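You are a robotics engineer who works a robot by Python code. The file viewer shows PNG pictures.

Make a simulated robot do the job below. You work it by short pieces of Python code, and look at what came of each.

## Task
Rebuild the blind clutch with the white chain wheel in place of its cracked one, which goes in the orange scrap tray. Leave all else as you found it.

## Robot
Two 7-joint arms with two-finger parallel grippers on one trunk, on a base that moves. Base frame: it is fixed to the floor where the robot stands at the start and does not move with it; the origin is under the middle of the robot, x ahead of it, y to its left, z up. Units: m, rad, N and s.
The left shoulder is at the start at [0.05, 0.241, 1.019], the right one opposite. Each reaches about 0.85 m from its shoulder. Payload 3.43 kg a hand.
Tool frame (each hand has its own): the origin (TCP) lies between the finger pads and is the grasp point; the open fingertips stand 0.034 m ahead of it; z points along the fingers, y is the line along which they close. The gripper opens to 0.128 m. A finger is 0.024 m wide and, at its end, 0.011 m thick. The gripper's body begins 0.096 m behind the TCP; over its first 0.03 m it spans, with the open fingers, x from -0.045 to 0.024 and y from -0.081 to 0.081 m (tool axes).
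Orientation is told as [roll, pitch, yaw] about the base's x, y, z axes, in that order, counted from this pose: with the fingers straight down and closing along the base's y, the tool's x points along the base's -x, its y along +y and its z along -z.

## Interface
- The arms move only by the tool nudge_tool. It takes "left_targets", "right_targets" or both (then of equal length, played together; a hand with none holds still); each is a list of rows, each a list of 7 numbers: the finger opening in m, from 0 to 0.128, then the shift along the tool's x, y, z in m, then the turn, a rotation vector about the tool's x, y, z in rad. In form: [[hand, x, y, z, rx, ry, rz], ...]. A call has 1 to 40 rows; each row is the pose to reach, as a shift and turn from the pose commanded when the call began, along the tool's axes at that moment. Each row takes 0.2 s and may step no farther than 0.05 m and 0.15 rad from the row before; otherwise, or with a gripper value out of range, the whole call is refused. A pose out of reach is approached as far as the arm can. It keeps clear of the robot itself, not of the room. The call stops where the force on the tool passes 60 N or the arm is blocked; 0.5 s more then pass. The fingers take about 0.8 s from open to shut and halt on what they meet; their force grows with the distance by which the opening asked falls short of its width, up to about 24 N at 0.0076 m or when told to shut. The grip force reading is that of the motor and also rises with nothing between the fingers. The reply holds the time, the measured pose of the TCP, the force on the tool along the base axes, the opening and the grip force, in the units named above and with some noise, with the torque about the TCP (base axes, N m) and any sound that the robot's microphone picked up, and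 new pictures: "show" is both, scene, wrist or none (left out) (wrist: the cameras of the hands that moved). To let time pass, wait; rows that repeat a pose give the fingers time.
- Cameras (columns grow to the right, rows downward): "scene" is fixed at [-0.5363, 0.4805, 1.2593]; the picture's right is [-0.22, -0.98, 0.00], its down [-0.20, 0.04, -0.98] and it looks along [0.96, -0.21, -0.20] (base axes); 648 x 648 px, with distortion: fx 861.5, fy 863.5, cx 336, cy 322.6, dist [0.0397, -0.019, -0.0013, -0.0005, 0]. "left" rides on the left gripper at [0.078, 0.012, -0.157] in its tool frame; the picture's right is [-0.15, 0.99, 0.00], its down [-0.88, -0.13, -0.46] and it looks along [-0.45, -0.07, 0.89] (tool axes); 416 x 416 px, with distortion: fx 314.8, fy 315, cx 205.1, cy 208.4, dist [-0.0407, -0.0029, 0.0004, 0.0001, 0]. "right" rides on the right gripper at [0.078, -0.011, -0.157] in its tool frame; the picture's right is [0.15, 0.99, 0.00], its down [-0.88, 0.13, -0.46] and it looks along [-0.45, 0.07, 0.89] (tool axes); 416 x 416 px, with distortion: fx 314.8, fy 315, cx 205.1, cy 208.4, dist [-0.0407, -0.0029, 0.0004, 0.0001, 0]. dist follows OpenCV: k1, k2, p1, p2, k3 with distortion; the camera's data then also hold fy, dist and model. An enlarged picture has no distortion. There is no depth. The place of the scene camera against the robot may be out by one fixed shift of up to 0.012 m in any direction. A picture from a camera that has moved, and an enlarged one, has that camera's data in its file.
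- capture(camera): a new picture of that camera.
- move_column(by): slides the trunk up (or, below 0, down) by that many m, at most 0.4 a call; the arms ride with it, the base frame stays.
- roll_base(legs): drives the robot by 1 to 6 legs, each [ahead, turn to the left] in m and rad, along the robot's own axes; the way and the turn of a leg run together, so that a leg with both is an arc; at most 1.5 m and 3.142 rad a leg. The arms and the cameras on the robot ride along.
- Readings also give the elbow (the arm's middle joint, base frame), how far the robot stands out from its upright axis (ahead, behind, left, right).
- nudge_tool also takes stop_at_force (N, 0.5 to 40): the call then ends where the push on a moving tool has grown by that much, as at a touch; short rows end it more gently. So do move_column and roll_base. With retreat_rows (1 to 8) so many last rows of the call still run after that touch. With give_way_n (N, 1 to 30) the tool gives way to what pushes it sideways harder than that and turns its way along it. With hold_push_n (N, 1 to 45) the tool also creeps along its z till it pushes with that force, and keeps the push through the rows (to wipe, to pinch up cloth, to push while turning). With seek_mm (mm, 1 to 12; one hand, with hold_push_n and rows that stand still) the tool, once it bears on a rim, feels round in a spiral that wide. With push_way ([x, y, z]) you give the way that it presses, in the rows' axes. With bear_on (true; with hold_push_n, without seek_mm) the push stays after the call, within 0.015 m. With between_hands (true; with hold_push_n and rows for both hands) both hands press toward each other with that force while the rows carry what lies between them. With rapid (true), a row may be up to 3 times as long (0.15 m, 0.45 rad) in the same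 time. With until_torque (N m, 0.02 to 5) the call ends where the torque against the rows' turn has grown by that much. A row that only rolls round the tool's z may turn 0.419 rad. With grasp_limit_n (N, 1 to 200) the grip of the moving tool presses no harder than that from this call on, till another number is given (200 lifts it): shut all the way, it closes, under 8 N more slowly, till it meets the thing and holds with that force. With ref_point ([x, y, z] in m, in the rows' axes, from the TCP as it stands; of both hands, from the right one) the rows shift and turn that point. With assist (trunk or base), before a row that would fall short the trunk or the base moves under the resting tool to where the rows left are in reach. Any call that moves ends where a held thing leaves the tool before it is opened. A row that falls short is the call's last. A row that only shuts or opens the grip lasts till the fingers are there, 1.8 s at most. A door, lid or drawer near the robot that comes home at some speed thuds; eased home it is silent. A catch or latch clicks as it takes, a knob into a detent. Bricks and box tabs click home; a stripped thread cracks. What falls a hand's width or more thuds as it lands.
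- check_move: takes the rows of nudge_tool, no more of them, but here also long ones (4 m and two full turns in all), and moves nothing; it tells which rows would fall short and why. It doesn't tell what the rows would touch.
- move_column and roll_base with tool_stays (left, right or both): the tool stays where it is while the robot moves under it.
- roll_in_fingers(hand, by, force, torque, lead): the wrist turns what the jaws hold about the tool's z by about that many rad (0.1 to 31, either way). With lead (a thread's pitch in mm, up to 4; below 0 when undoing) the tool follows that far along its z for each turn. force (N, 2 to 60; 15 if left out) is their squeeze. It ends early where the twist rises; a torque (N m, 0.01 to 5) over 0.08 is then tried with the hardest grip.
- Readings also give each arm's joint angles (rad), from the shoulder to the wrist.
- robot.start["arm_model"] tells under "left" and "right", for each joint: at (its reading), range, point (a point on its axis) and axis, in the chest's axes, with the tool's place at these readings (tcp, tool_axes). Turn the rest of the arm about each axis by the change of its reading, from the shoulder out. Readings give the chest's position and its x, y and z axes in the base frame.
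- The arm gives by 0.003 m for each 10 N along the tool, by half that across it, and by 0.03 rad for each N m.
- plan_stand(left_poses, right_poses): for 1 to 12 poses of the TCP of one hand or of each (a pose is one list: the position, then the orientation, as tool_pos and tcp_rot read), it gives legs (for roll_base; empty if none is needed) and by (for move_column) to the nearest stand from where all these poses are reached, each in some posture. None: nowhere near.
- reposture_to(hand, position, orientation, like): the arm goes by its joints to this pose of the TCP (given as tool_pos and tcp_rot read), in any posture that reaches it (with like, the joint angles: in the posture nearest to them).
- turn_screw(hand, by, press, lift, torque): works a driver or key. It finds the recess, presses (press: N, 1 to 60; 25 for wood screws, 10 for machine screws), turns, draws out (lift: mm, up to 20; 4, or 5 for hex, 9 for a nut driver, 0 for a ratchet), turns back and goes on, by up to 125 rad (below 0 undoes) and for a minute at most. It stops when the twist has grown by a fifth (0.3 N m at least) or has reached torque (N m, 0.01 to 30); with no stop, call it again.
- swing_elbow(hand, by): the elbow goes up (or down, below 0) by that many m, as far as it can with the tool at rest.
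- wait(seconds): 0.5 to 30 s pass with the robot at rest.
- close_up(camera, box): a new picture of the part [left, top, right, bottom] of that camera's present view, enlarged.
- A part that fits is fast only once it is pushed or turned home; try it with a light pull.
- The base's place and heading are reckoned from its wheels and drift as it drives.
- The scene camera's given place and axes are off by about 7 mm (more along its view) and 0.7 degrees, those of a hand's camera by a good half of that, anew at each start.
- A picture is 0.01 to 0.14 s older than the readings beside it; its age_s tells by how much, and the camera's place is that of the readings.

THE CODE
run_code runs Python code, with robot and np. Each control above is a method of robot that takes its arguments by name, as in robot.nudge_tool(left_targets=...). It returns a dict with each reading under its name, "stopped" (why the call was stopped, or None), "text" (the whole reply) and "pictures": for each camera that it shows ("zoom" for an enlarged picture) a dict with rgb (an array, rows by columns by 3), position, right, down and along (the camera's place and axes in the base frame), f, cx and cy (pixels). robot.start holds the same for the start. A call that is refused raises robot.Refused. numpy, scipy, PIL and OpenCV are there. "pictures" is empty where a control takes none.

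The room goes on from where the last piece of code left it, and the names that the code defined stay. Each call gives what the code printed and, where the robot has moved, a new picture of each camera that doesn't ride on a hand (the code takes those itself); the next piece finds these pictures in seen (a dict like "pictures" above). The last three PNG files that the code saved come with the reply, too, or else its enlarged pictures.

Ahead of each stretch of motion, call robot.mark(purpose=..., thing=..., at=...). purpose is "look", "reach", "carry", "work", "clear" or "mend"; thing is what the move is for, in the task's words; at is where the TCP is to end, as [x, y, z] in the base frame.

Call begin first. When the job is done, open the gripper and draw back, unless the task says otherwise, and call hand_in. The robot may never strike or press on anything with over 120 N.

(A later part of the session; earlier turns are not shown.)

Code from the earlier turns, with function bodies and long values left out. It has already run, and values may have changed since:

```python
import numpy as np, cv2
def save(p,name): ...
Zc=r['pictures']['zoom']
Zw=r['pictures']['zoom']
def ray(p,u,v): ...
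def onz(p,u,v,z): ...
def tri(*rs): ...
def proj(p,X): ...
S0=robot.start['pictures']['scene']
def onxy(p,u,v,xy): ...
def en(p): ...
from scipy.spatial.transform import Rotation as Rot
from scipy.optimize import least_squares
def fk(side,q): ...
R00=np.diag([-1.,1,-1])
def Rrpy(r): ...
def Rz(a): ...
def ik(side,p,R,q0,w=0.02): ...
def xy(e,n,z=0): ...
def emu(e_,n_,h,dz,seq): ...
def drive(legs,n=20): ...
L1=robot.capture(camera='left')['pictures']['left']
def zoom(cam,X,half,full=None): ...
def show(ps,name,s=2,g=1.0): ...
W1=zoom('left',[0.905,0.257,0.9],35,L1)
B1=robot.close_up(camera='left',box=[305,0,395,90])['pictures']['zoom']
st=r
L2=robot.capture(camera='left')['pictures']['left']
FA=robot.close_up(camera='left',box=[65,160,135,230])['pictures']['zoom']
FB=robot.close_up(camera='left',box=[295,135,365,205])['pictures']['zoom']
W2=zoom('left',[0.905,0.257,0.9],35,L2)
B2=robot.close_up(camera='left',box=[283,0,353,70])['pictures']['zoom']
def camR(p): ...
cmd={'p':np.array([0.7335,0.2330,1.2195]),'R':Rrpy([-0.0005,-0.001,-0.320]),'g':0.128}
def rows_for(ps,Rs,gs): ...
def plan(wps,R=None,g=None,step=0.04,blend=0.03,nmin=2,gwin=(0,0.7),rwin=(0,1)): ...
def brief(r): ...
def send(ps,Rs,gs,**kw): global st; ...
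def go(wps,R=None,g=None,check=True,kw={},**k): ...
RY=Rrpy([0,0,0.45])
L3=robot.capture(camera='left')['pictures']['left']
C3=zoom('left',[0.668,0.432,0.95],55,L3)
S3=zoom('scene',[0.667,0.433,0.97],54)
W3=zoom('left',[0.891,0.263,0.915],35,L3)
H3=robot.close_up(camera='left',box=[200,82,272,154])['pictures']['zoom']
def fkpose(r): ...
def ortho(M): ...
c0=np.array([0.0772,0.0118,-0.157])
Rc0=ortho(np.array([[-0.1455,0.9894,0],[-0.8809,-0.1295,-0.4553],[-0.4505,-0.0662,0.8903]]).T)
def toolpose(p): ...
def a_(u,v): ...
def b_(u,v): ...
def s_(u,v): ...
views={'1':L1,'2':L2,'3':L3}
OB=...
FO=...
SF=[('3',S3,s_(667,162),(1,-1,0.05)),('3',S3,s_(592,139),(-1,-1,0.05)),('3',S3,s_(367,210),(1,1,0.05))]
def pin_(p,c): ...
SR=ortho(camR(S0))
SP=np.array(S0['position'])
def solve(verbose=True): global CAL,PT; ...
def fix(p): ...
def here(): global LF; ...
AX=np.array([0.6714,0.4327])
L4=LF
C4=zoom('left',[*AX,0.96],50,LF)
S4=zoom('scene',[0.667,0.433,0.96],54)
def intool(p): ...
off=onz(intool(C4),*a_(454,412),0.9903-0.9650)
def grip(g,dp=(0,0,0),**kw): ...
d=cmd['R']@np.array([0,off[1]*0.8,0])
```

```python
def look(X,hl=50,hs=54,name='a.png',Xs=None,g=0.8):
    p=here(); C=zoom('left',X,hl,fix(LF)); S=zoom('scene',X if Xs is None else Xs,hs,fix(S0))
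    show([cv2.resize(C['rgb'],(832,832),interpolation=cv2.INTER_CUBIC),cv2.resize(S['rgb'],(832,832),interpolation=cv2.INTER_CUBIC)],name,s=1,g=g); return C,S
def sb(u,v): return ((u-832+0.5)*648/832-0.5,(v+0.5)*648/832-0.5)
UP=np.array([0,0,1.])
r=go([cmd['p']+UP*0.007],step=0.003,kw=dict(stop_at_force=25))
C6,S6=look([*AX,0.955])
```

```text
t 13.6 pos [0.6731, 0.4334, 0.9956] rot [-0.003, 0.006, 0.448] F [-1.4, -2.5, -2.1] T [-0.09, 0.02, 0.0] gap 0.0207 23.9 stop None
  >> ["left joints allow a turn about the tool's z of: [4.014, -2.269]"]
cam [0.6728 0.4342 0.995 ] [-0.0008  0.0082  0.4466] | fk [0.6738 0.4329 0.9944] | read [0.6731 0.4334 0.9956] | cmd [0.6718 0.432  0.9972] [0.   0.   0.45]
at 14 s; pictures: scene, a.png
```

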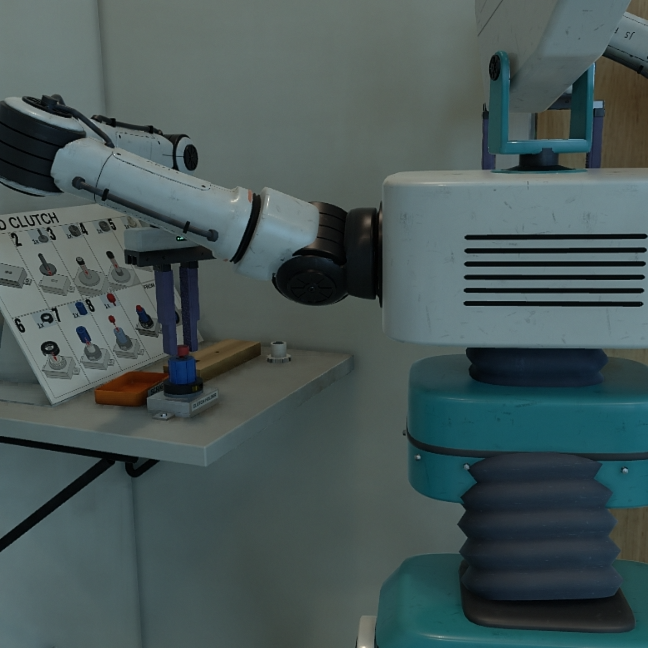

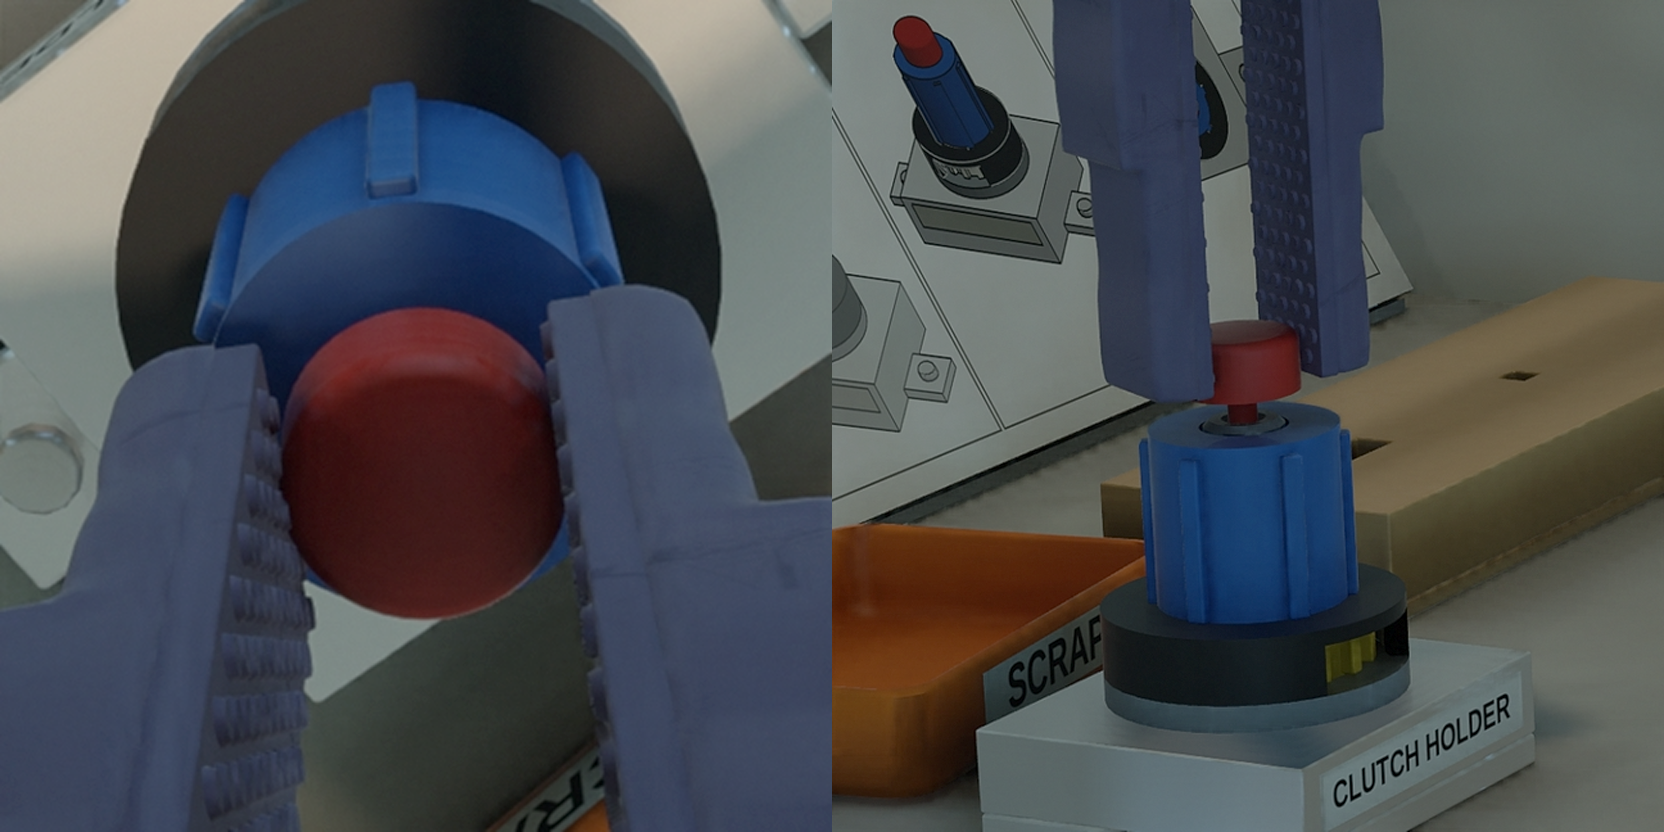

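```python
p=cmd['p']+np.array([-0.0006,-0.0008,0])
r=go([p+UP*0.004,p+UP*0.035],step=0.01,blend=0.002)
C7,S7=look([*AX,0.975])
```

```text
t 14.9 pos [0.672, 0.4321, 1.0327] rot [0.002, 0.002, 0.45] F [-1.0, -0.3, 0.5] T [0.01, 0.02, -0.03] gap 0.0207 24.3 stop None
  >> ["left joints allow a turn about the tool's z of: [4.014, -2.269]", 'heard: pop']
cam [0.6734 0.4328 1.0317] [0.0015 0.0029 0.4459] | fk [0.674  0.4317 1.031 ] | read [0.672  0.4321 1.0327] | cmd [0.6712 0.4312 1.0322] [0.   0.   0.45]
at 15 s; pictures: scene, a.png
```

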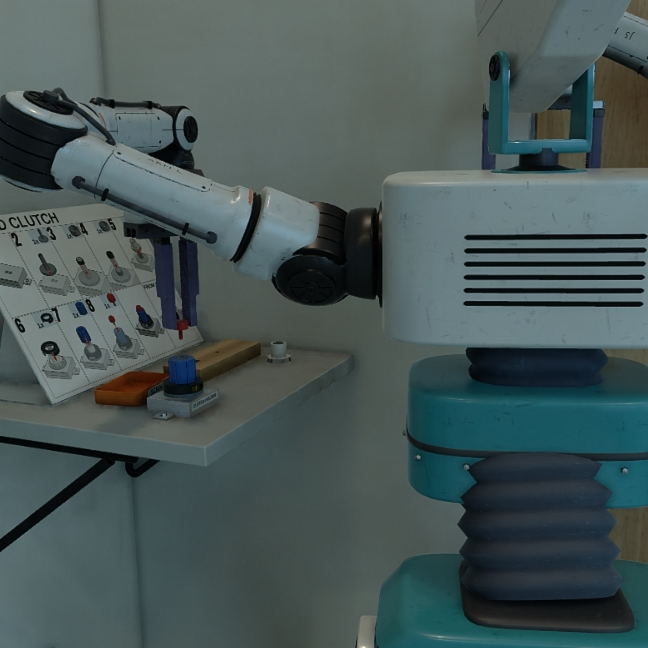

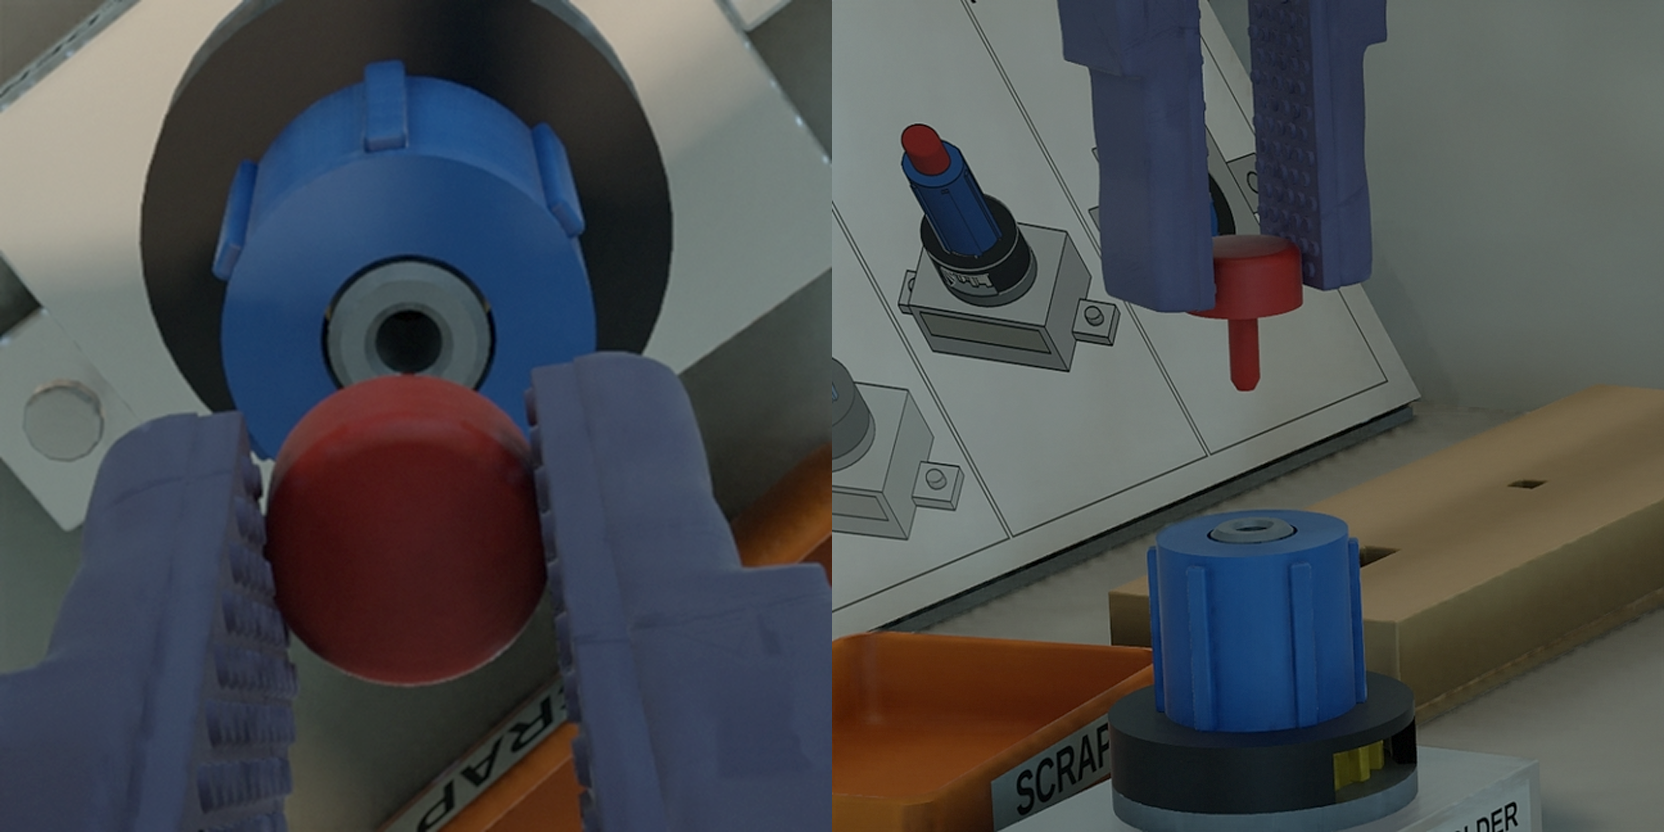

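```python
L7=LF; views['7']=L7; views['4']=L4
OB+=[('7',C7,'sp',a_(409,340)),('s',S7,'sp',sb(1253,526)),('7',C7,'bB',a_(62,423)),('4',C4,'hBF',a_(351,646)),('4',C4,'pin',a_(454,413))]
solve()
HOLE=onz(fix(Zw),164,310,PT['blk'][2]); print(HOLE)
robot.mark(purpose='carry',thing='red pin to its hole in the wooden rest',at=[*HOLE[:2],0.941])
r=go([[*HOLE[:2],1.01],[*HOLE[:2],0.981]],step=0.045)
C8,S8=look([*HOLE[:2],0.925]); L8=LF
```

```text
rms 0.40514678518976455 cal [-0.0021 -0.0023  0.0005  0.0008  0.0038  0.003   0.0023 -0.0037 -0.0064
  0.017   0.0015 -0.0016  0.001  -0.0002] 
sd [0.0006 0.0004 0.0005 0.0018 0.0026 0.0014 0.0057 0.0029 0.004  0.0024
 0.0033 0.0023 0.0002 0.0001]
views [[-0.0006 -0.0001  0.     -0.0001  0.0003  0.0009]
 [ 0.0002  0.      0.      0.     -0.0003 -0.0003]
 [-0.0001  0.     -0.0003 -0.0002  0.0003 -0.0002]
 [ 0.0004  0.      0.0002 -0.0001 -0.0001 -0.    ]
 [ 0.0001  0.      0.      0.     -0.0001  0.    ]]
bA [0.6295 0.4632 0.8878] [0.0005 0.0004 0.0009]
bB [0.7134 0.4022 0.8878] [0.0006 0.0004 0.0009]
blk [0.9456 0.2842 0.9047] [0.0012 0.0006 0.0012]
hBF [0.7238 0.4376 0.9027] [0.0006 0.0004 0.0008]
hBN [0.6597 0.4841 0.9027] [0.0005 0.0005 0.0008]
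hFF [0.6833 0.3815 0.9025] [0.0005 0.0003 0.0008]
hFN [0.6191 0.4278 0.9027] [0.0005 0.0004 0.0008]
pin [0.6709 0.4326 0.9653] [0.0004 0.0003 0.0006]
sp [0.6714 0.4325 0.9546] [0.0005 0.0003 0.0006]
wheel [0.8975 0.2594 0.912 ] [0.001  0.0005 0.0011]
[0.8953 0.3645 0.9047]
t 17.0 pos [0.8981, 0.365, 0.9778] rot [0.002, 0.003, 0.448] F [0.7, -0.5, -0.1] T [0.0, -0.01, -0.02] gap 0.0207 24.0 stop None
  >> ["left joints allow a turn about the tool's z of: [3.84, -2.269]"]
cam [0.8981 0.3642 0.9772] [0.002  0.006  0.4466] | fk [0.8989 0.3651 0.976 ] | read [0.8981 0.365  0.9778] | cmd [0.8953 0.3645 0.981 ] [0.   0.   0.45]
at 17 s; pictures: scene, a.png
```

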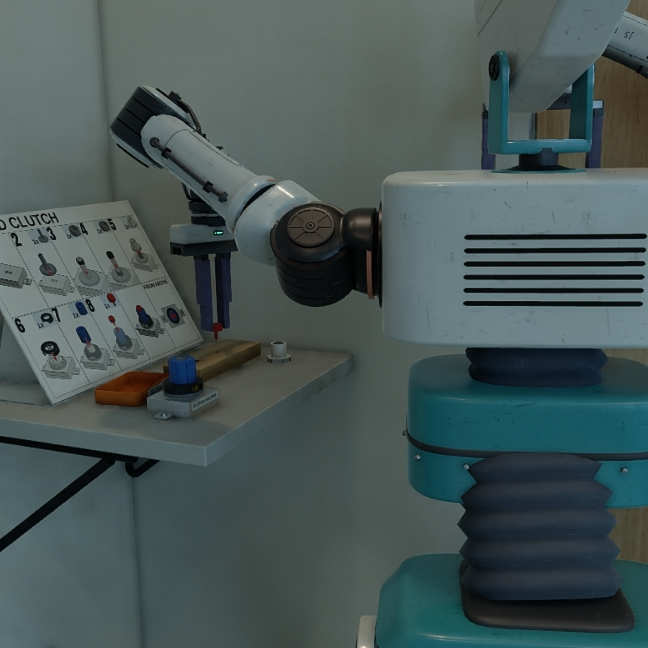

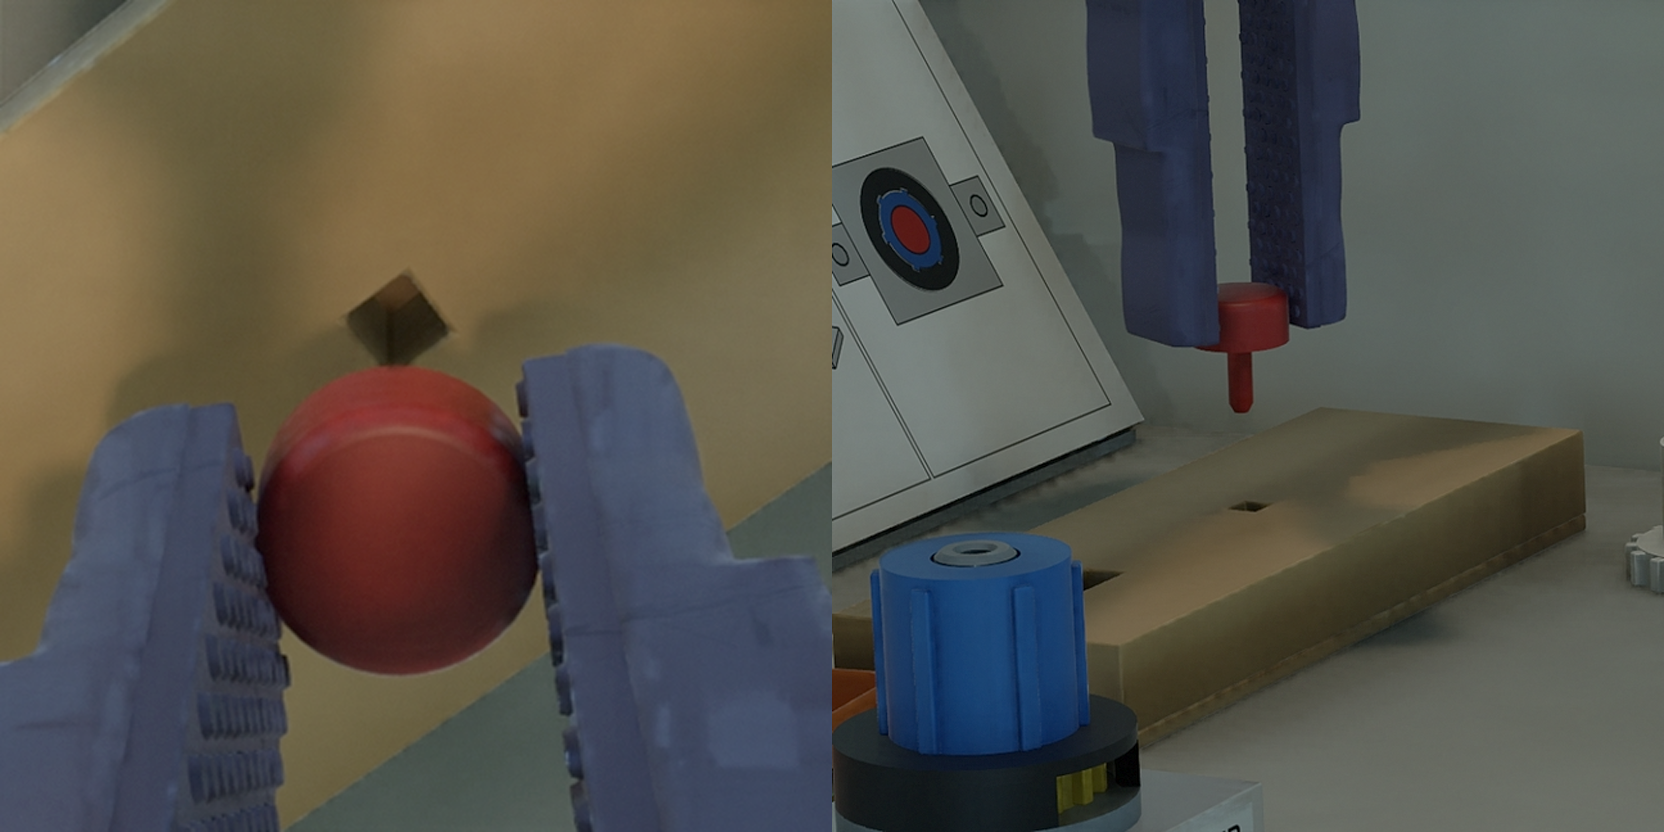

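```python
h,err=tri(ray(fix(C8),*a_(399,325)),ray(fix(S8),*sb(1249,507))); print('hole',h,err)
t,R=toolpose(L8)
top,err=tri(ray(fix(C8),*a_(399,544)),ray(fix(S8),*sb(1239,291))); print('pin top',top,err,R.T@(top-t))
tipv=onxy(fix(S8),*sb(1240,411),top[:2]); print('tip',tipv,R.T@(tipv-t))
t7,R7=toolpose(L7); top7,err=tri(ray(fix(C7),*a_(408,555)),ray(fix(S7),*sb(1241,248))); print(top7,err,R7.T@(top7-t7), R7.T@(onxy(fix(S7),*sb(1245,389),top7[:2])-t7))
print(st['chest position'],st['chest axes'],st['left_joint angles'])
```

```text
hole [0.894  0.364  0.9046] [0.001, 0.001]
pin top [0.8962 0.3641 0.9526] [0.0008, 0.0008] [0.0016 0.0007 0.0246]
tip [0.8963 0.3658 0.9259] [0.0006 0.0022 0.0513]
[0.6717 0.432  1.0067] [0.0001, 0.0001] [0.0018 0.     0.025 ] [0.0014 0.0005 0.0513]
[0.2722, 0.0769, 1.1284] [[0.9492, -0.3148, 0.0], [0.3148, 0.9492, 0.0001], [0.0, -0.0001, 1.0]] [-0.766, 2.297, 0.443, 1.257, 2.208, -1.346, 0.808]
at 17 s; pictures: none, as the robot has not moved
```

```python
p=cmd['p']+np.array([-0.0023,-0.0003,0]); offR=toolpose(L8)[0]-cmd['p']
r=go([p-UP*0.010,p-UP*0.0367],step=0.006,blend=0.004,kw=dict(stop_at_force=5))
C9,S9=look([*HOLE[:2],0.915])
```

```text
t 19.0 pos [0.8953, 0.3646, 0.9438] rot [0.002, 0.003, 0.45] F [-0.5, 1.2, 0.6] T [-0.02, 0.01, -0.03] gap 0.0207 24.1 stop None
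  >> ["left joints allow a turn about the tool's z of: [3.84, -2.269]"]
cam [0.8943 0.3658 0.9438] [0.0004 0.0045 0.4483] | fk [0.896  0.3659 0.9413] | read [0.8953 0.3646 0.9438] | cmd [0.893  0.3642 0.9443] [0.   0.   0.45]
at 19 s; pictures: scene, a.png
```

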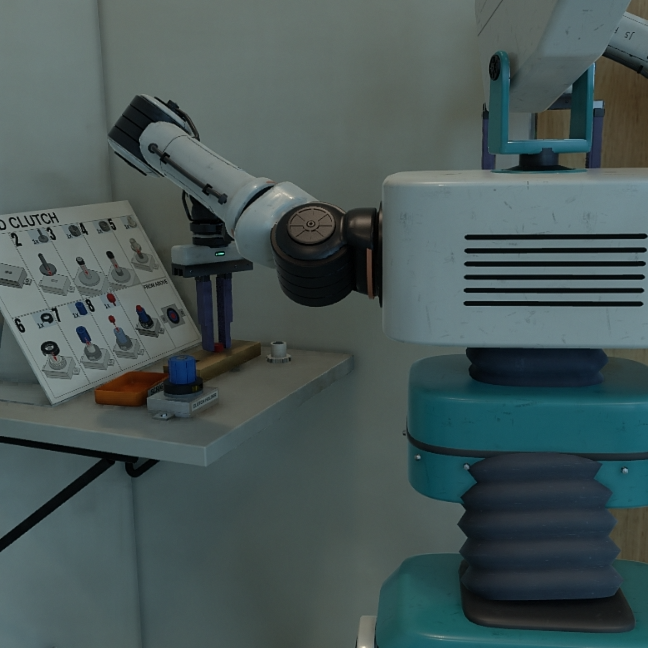

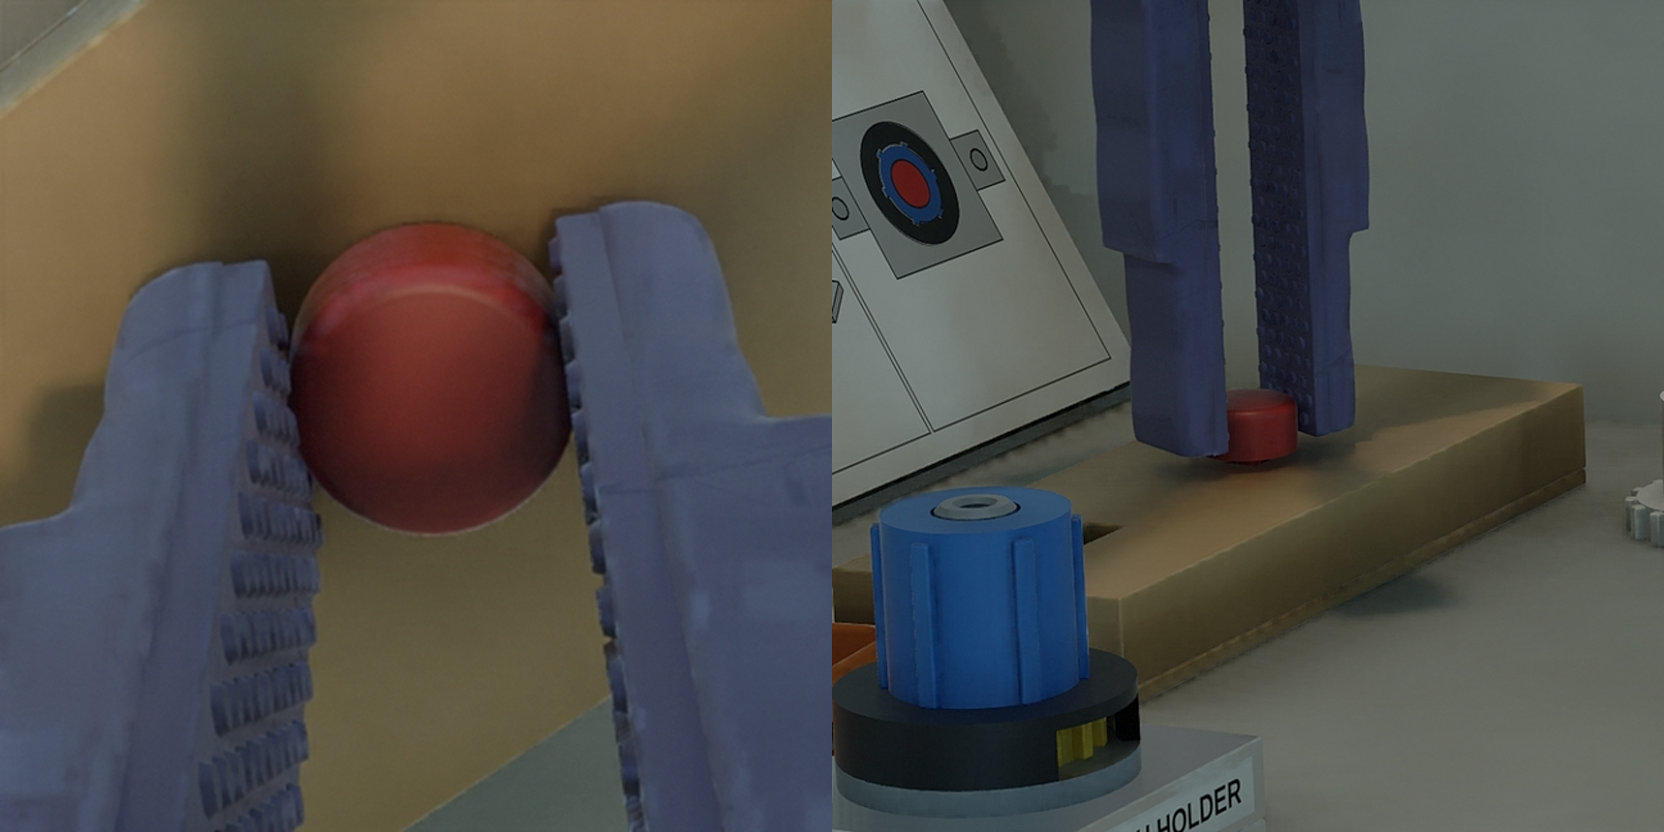

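```python
p=cmd['p']-UP*0.0027; pinRest=p.copy()
send([p,p],[RY,RY],[0,0.034])
pinRestMeas=here()[0]
robot.mark(purpose='reach',thing='blue drum of the clutch',at=[0.671,0.432,0.964])
AXc=np.array([0.6708,0.4318])
r=go([[*p[:2],1.015],[*AXc,1.025],[*AXc,0.965]],g=0.058,gwin=(0.05,1),step=0.045,blend=0.028)
C10,S10=look([*AX,0.945]); L10=LF
```

```text
t 19.9 pos [0.894, 0.3667, 0.9401] rot [0.002, 0.003, 0.45] F [0.1, 0.2, -0.4] T [-0.01, -0.02, 0.0] gap 0.0343 0.0 stop None
  >> ["left joints allow a turn about the tool's z of: [3.84, -2.443]"]
cam [0.8943 0.366  0.9397] [-0.      0.0048  0.4479] | fk [0.895  0.3663 0.9384] | read [0.894  0.3667 0.9401] | cmd [0.893  0.3642 0.9416] [0.   0.   0.45]
t 22.5 pos [0.6689, 0.4309, 0.9642] rot [0.002, 0.007, 0.45] F [-0.1, -0.3, -0.4] T [0.0, 0.0, -0.03] gap 0.0577 0.0 stop None
  >> ["left joints allow a turn about the tool's z of: [4.014, -2.269]"]
cam [0.6705 0.4324 0.9655] [0.0015 0.0065 0.4474] | fk [0.6703 0.4317 0.9649] | read [0.6689 0.4309 0.9642] | cmd [0.6708 0.4318 0.965 ] [0.   0.   0.45]
at 22 s; pictures: scene, a.png
```

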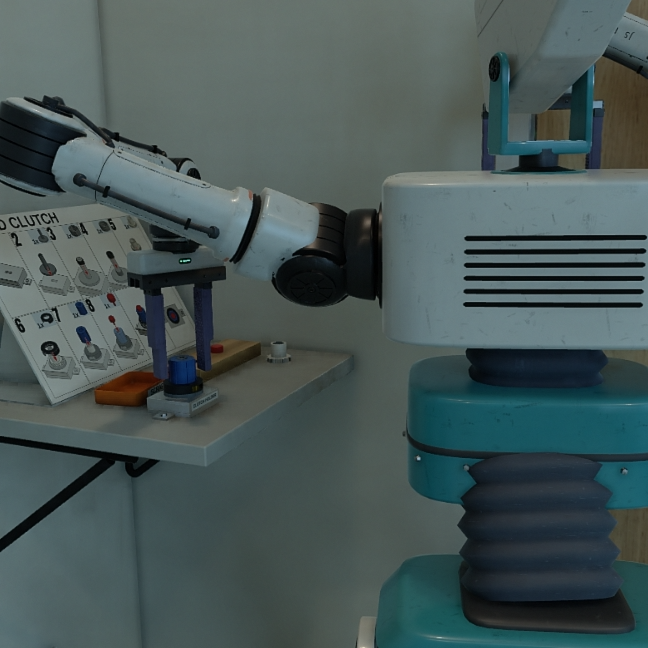

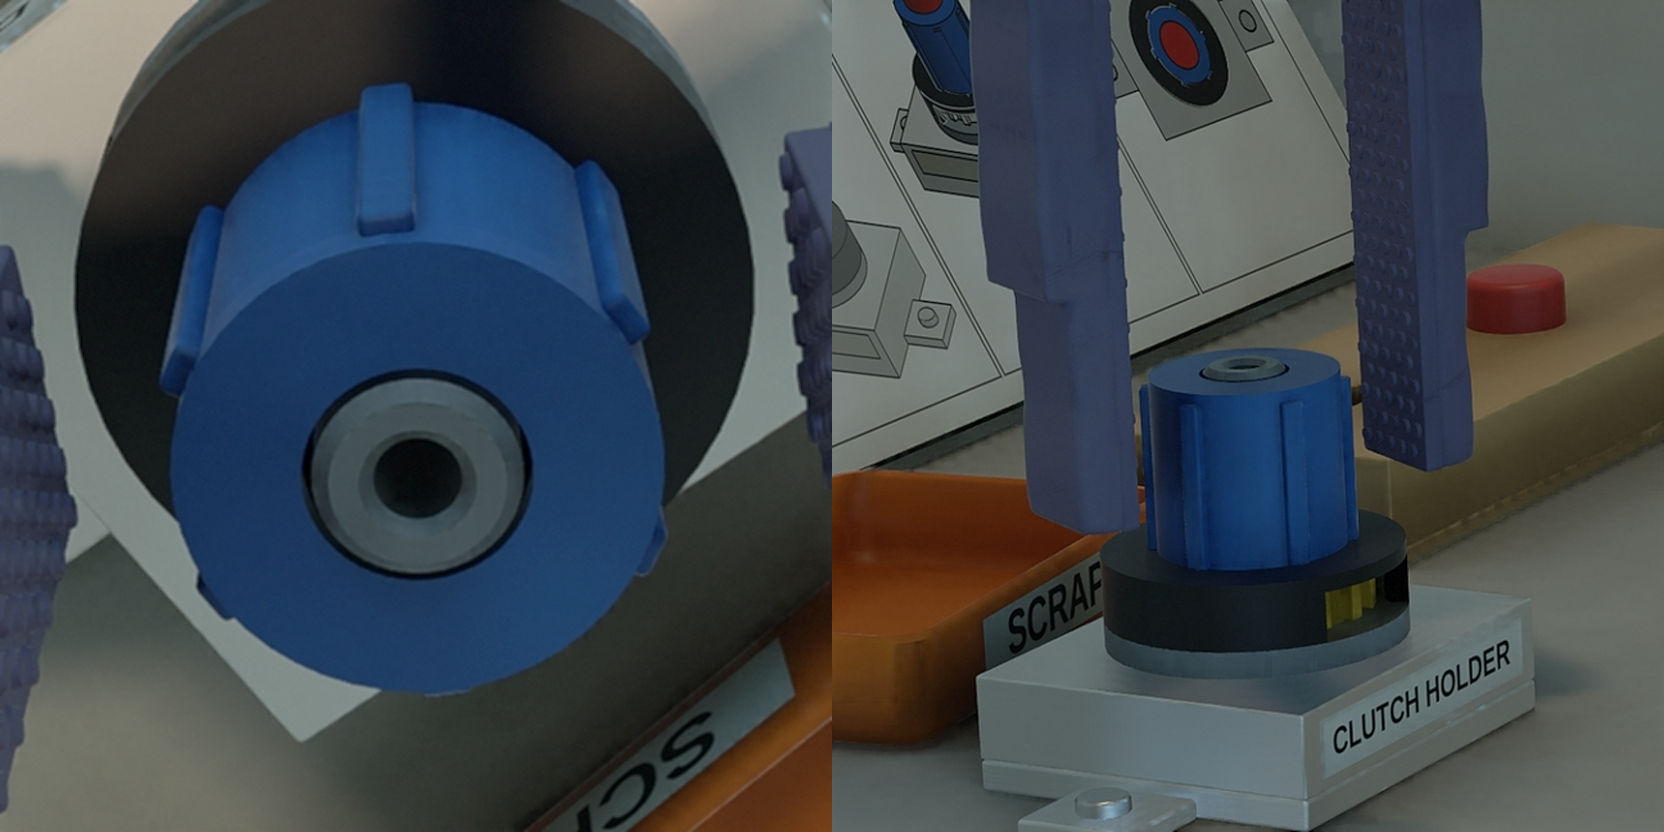

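```python
off=onz(intool(C10),*a_(418,479),0.9655-0.9546); print('in tool',off, onz(fix(C10),*a_(418,479),0.9546))
cmd['R']=Rrpy([0.001,0.0048,0.448])
robot.mark(purpose='work',thing='blue drum: lift it off the spindle',at=[0.671,0.432,1.015])
p=cmd['p']+RY@np.array([0,off[1],0])
send([p,p],[RY,RY],[0.044,0])
drumGrip=here(); drumCmd=p.copy(); C11=zoom('left',[*AX,0.945],50,fix(LF)); L11=LF
assert 0.03<st['left_finger_gap']<0.04
r=go([p+UP*0.052],step=0.012)
C12,S12=look([*AX,0.965],hl=60); L12=LF
```

```text
in tool [-0.0019 -0.0004  0.0109] [0.6723 0.4329 0.9546]
t 23.9 pos [0.6693, 0.431, 0.9641] rot [0.002, -0.008, 0.448] F [0.4, -0.4, -0.2] T [-0.03, 0.02, 0.01] gap 0.0348 24.0 stop None
  >> ["left joints allow a turn about the tool's z of: [4.014, -2.269]"]
cam [0.6708 0.4315 0.965 ] [ 0.0016 -0.0072  0.4474] | fk [0.6707 0.4321 0.965 ] | read [0.6693 0.431  0.9641] | cmd [0.671  0.4315 0.965 ] [0.   0.   0.45]
t 25.5 pos [0.6712, 0.4324, 1.0165] rot [0.002, -0.008, 0.448] F [0.0, 0.0, 0.1] T [0.0, 0.0, -0.01] gap 0.0348 23.7 stop None
  >> ["left joints allow a turn about the tool's z of: [4.014, -2.269]"]
cam [0.6729 0.4335 1.0188] [ 0.0015 -0.0069  0.4493] | fk [0.6719 0.4333 1.0175] | read [0.6712 0.4324 1.0165] | cmd [0.671  0.4315 1.017 ] [0.   0.   0.45]
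at 26 s; pictures: scene, a.png
```

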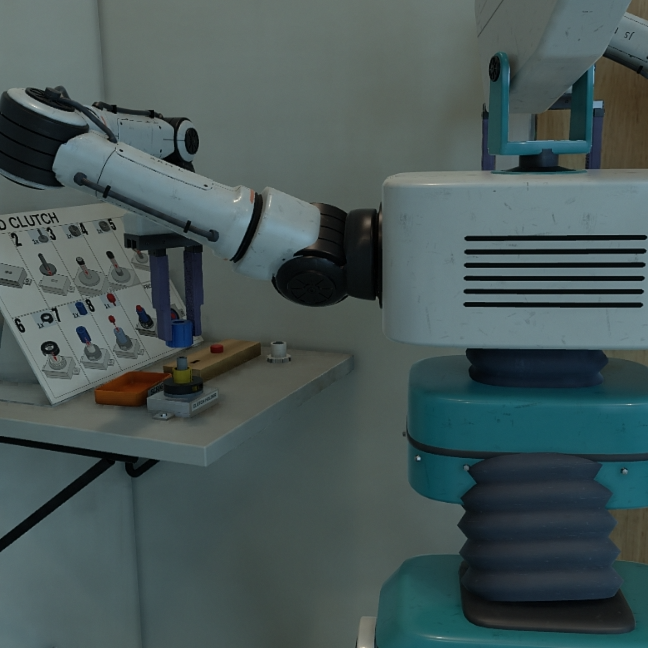

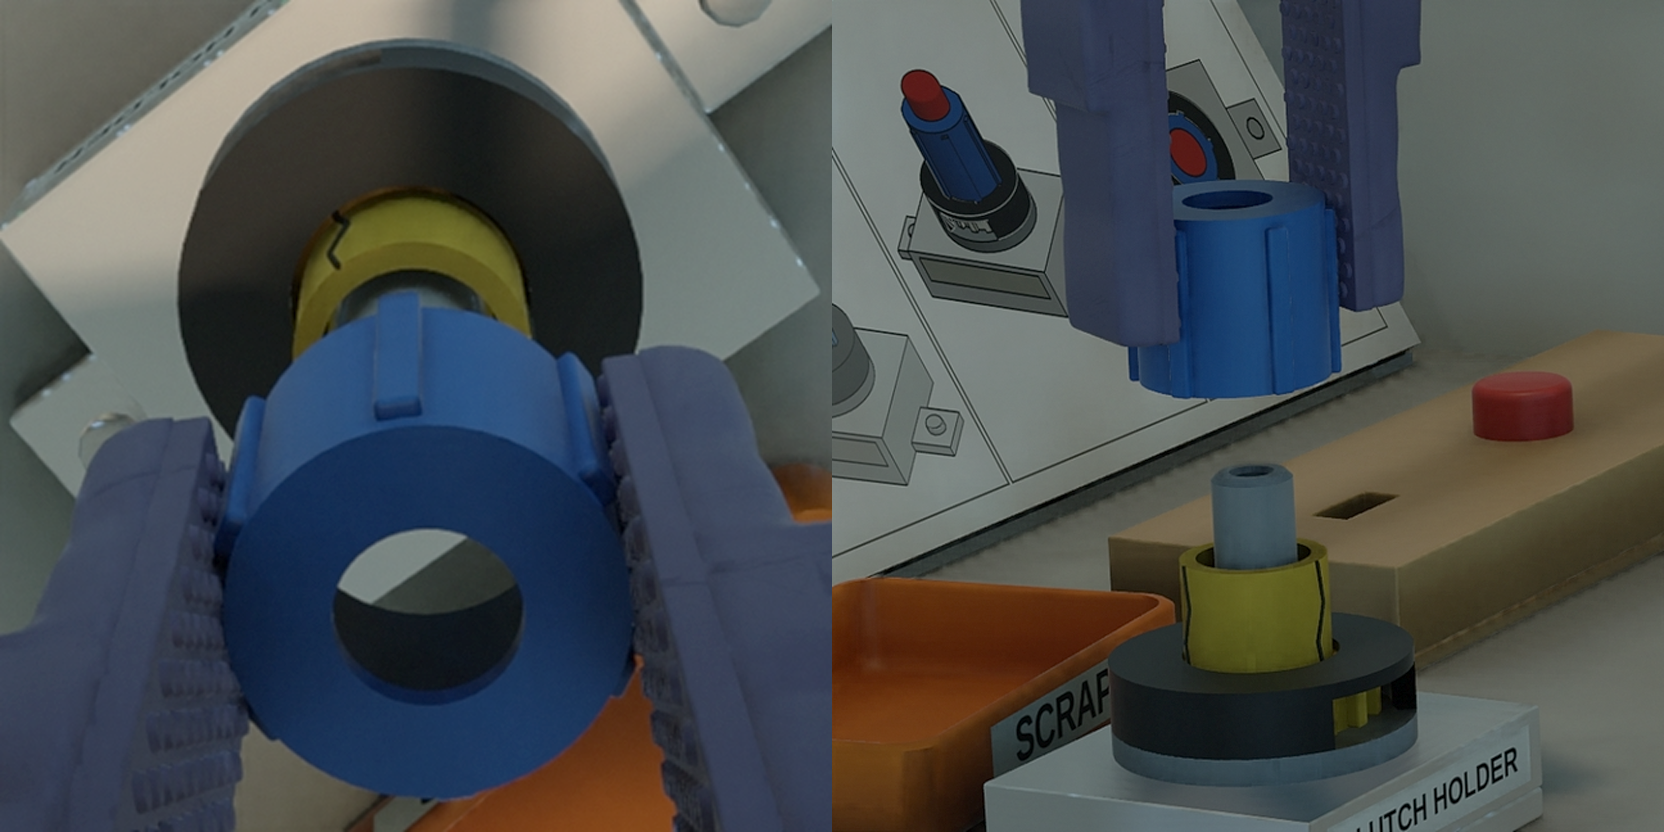

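```python
a=np.radians(-35.9); E=np.array([np.cos(a),np.sin(a),0]); N=np.array([-np.sin(a),np.cos(a),0])
def loc(e,n,z): return np.array([0.6714,0.4327,z])+e*E+n*N
cmd['R']=Rrpy([0.0005,-0.003,0.449])
D=loc(0.205,-0.025,0.9262)
robot.mark(purpose='carry',thing='blue drum to the shelf',at=list(D))
go([[*D[:2],1.0],D+UP*0.009],RY,step=0.04,blend=0.05)
r=go([D-UP*0.002],step=0.003,kw=dict(stop_at_force=2.5))
C13,S13=look(D-UP*0.025,hl=60)
```

```text
t 27.8 pos [0.8216, 0.2952, 0.9356] rot [0.001, -0.001, 0.45] F [0.1, 0.8, 0.1] T [-0.01, 0.01, 0.0] gap 0.0348 23.8 stop None
  >> ["left joints allow a turn about the tool's z of: [4.189, -1.92]"]
t 29.7 pos [0.8241, 0.2946, 0.9249] rot [0.001, -0.001, 0.45] F [0.5, -0.1, 0.6] T [-0.06, 0.01, 0.02] gap 0.0348 24.0 stop stopped in row 5 (left hand): the force on the tool changed by as much as was asked; the commanded pose now lies on the row's line, as far along as the tool got
  >> ["left joints allow a turn about the tool's z of: [4.189, -1.92]", "stopped in row 5 (left hand): the force on the tool changed by as much as was asked; the commanded pose now lies on the row's line, as far along as the tool got"]
cam [0.8247 0.2947 0.926 ] [-0.001  -0.0027  0.4496] | fk [0.8247 0.2943 0.9257] | read [0.8241 0.2946 0.9249] | cmd [0.8241 0.2946 0.9249] [0.   0.   0.45]
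at 30 s; pictures: scene, a.png
```

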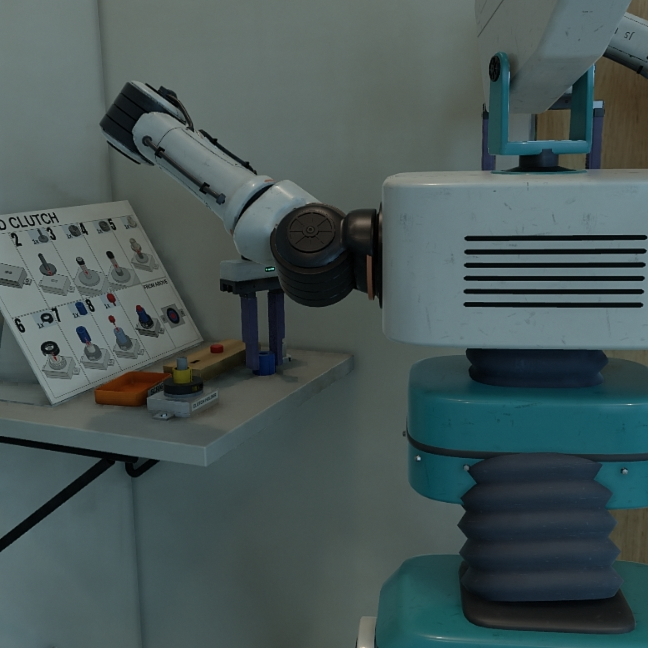

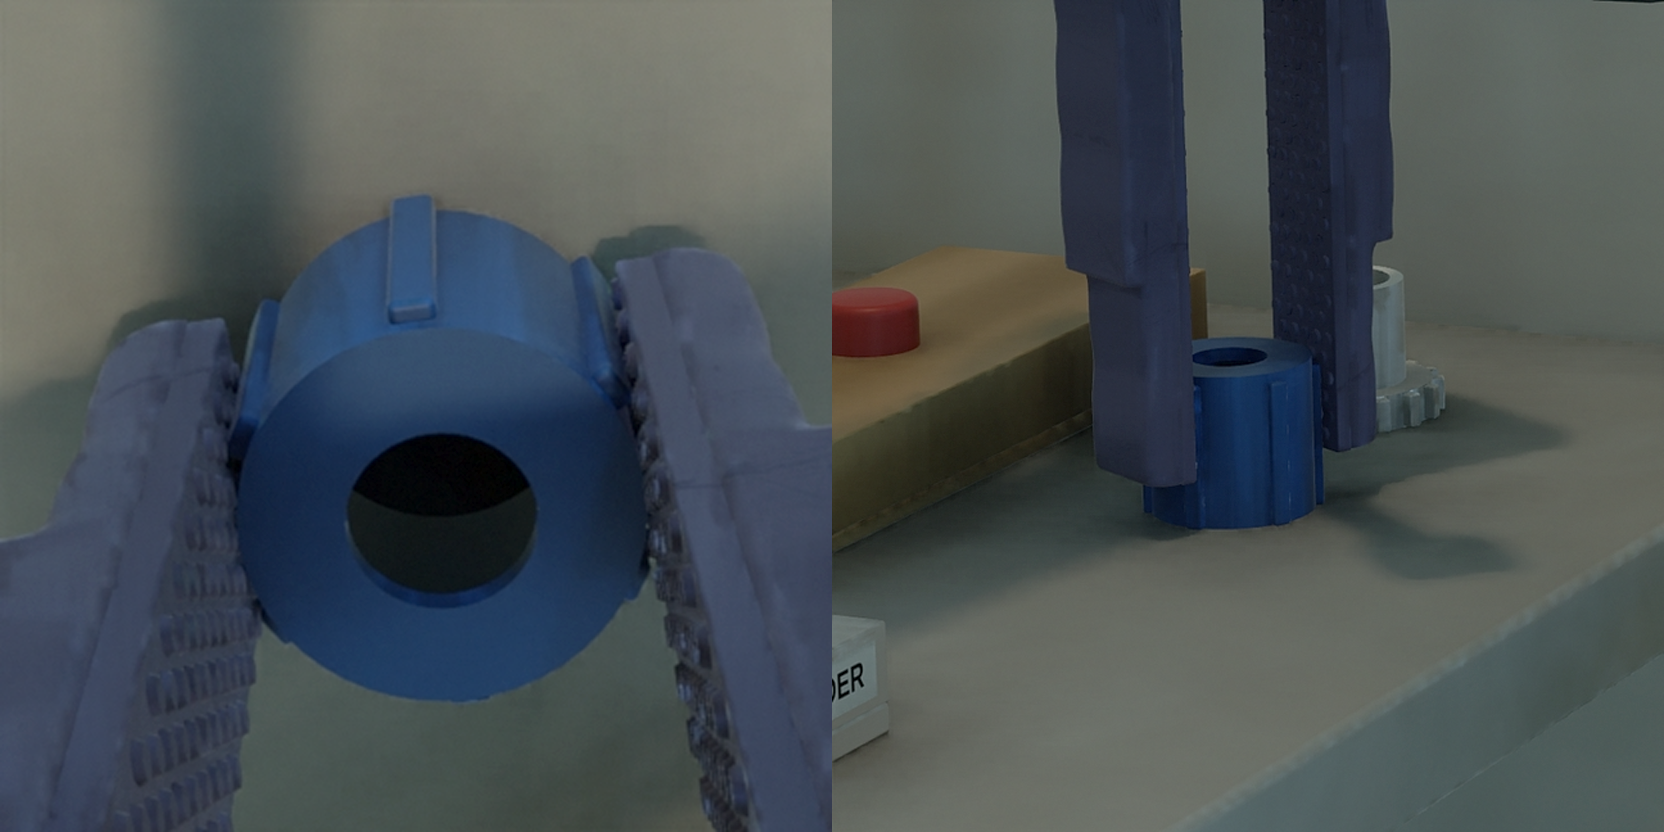

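```python
drumRestMeas=toolpose(LF)[0]
cmd['p']=np.array([0.8238,0.2936,0.9256]); drumRest=cmd['p'].copy()
robot.mark(purpose='clear',thing='blue drum',at=list(cmd['p']+UP*0.04))
grip(0.050)
robot.mark(purpose='reach',thing='black cover ring of the clutch',at=[0.6716,0.4328,0.9445])
AX=np.array([0.6716,0.4328])
r=go([[*cmd['p'][:2],1.015],[*AX,1.022],[*AX,0.945]],g=0.078,gwin=(0.1,1),step=0.045,blend=0.03)
C14,S14=look([*AX,0.925],hl=75); L14=LF
```

```text
t 30.4 pos [0.8241, 0.2945, 0.9249] rot [0.001, -0.001, 0.45] F [0.6, 0.4, -0.2] T [0.02, 0.01, 0.03] gap 0.0499 0.1 stop None
  >> ["left joints allow a turn about the tool's z of: [4.189, -1.92]"]
t 33.2 pos [0.6723, 0.4297, 0.9458] rot [0.001, 0.0, 0.45] F [-0.7, -0.8, 0.6] T [0.01, 0.02, -0.01] gap 0.0774 0.0 stop None
  >> ["left joints allow a turn about the tool's z of: [4.014, -2.269]"]
cam [0.6725 0.4303 0.9447] [0.0005 0.0009 0.4491] | fk [0.6723 0.4305 0.9448] | read [0.6723 0.4297 0.9458] | cmd [0.6716 0.4328 0.945 ] [0.   0.   0.45]
at 33 s; pictures: scene, a.png
```

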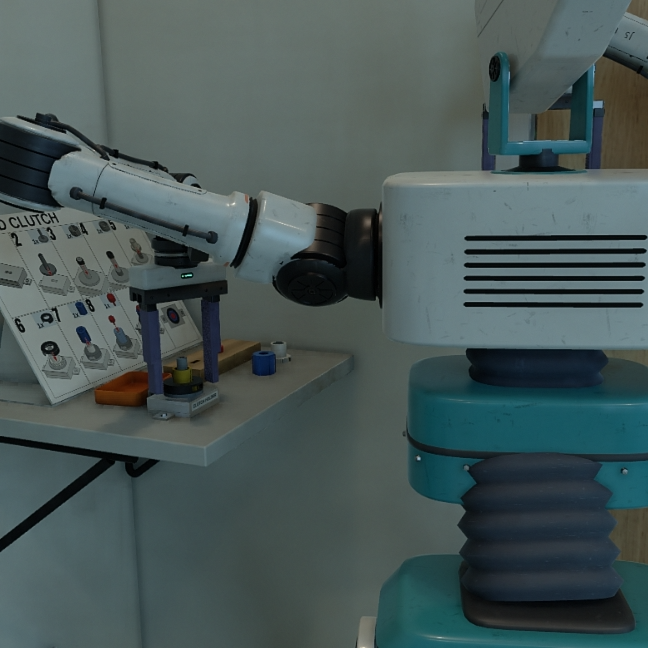

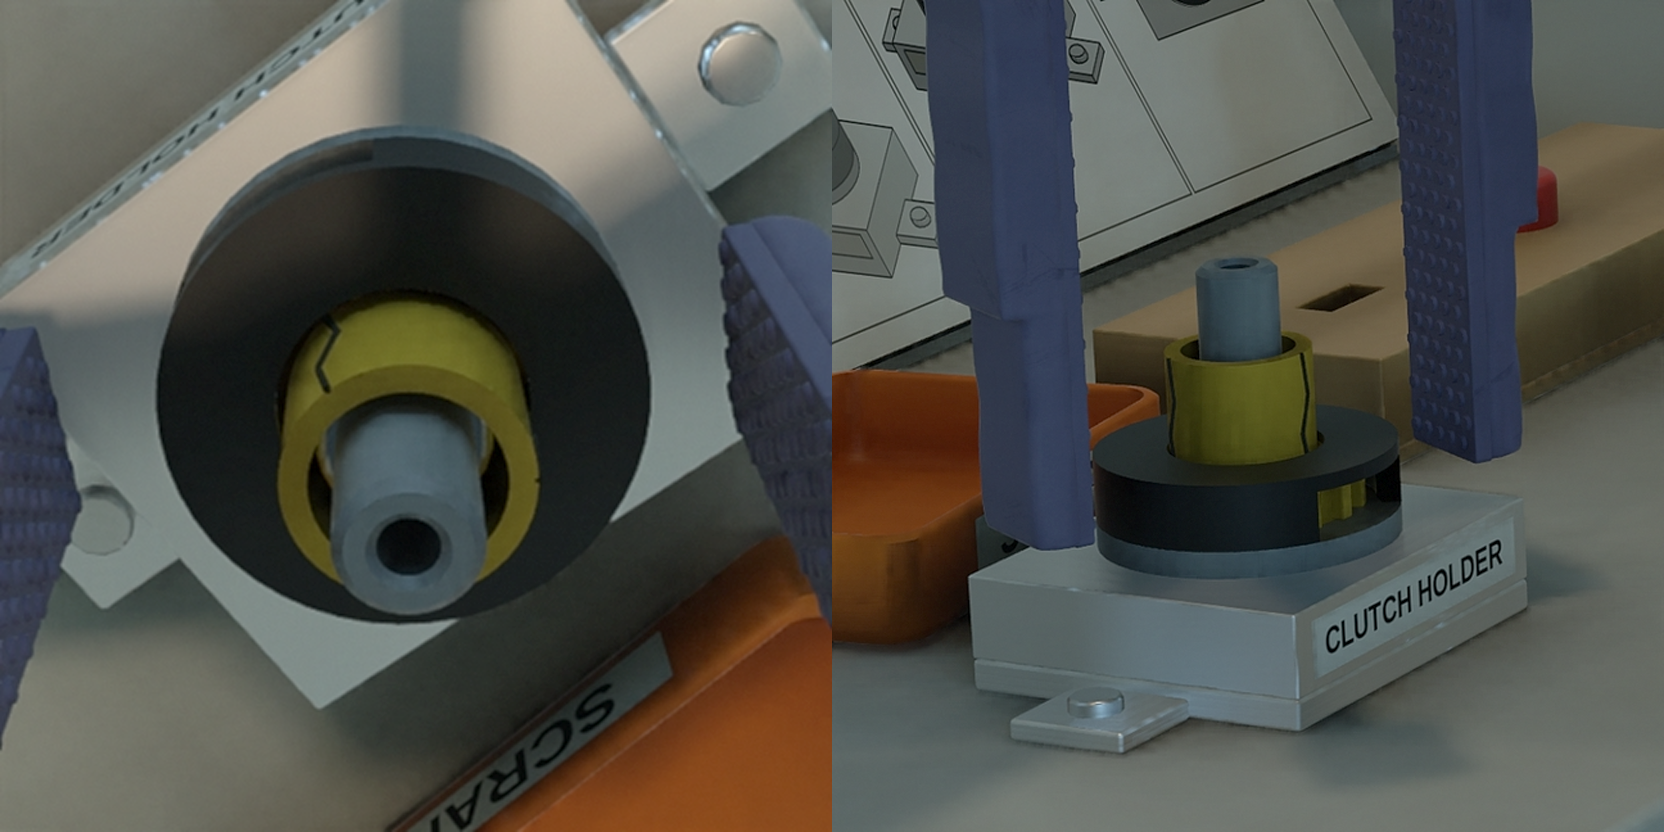

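```python
off=onz(intool(C14),*a_(408,548),0.9447-0.9546); off2=onz(intool(C14),*a_(404,396),0.9447-0.9205); print(off,off2,onz(fix(C14),*a_(408,548),0.9546))
robot.mark(purpose='work',thing='black cover ring: lift it off the wheel',at=[*AX,1.01])
p=cmd['p']+RY@np.array([0,(off[1]+off2[1])/2,0])
send([p,p],[RY,RY],[0.066,0])
ringGrip=here(); C15=zoom('left',[*AX,0.925],75,fix(LF)); L15=LF
assert 0.05<st['left_finger_gap']<0.06
r=go([p+UP*0.062],step=0.014)
C16,S16=look([*AX,0.96],hl=75); L16=LF
```

```text
[-0.0007  0.0014 -0.0099] [0.0008 0.0017 0.0242] [0.6726 0.4318 0.9546]
t 34.3 pos [0.6716, 0.4326, 0.944] rot [-0.003, 0.001, 0.45] F [-0.8, -2.0, -0.4] T [0.03, 0.04, 0.03] gap 0.0554 23.8 stop None
  >> ["left joints allow a turn about the tool's z of: [4.014, -2.269]"]
cam [0.6715 0.4328 0.9451] [-0.002   0.001   0.4482] | fk [0.6722 0.4324 0.9454] | read [0.6716 0.4326 0.944 ] | cmd [0.6709 0.4342 0.945 ] [0.   0.   0.45]
t 36.0 pos [0.6703, 0.4348, 1.006] rot [-0.002, 0.0, 0.448] F [0.3, 0.0, -0.6] T [-0.01, 0.01, 0.02] gap 0.0554 23.3 stop None
  >> ["left joints allow a turn about the tool's z of: [4.014, -2.269]", 'heard: pop']
cam [0.67   0.4336 1.0067] [-0.0032  0.0001  0.4484] | fk [0.6711 0.4342 1.0069] | read [0.6703 0.4348 1.006 ] | cmd [0.6709 0.4342 1.007 ] [0.   0.   0.45]
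at 36 s; pictures: scene, a.png
```

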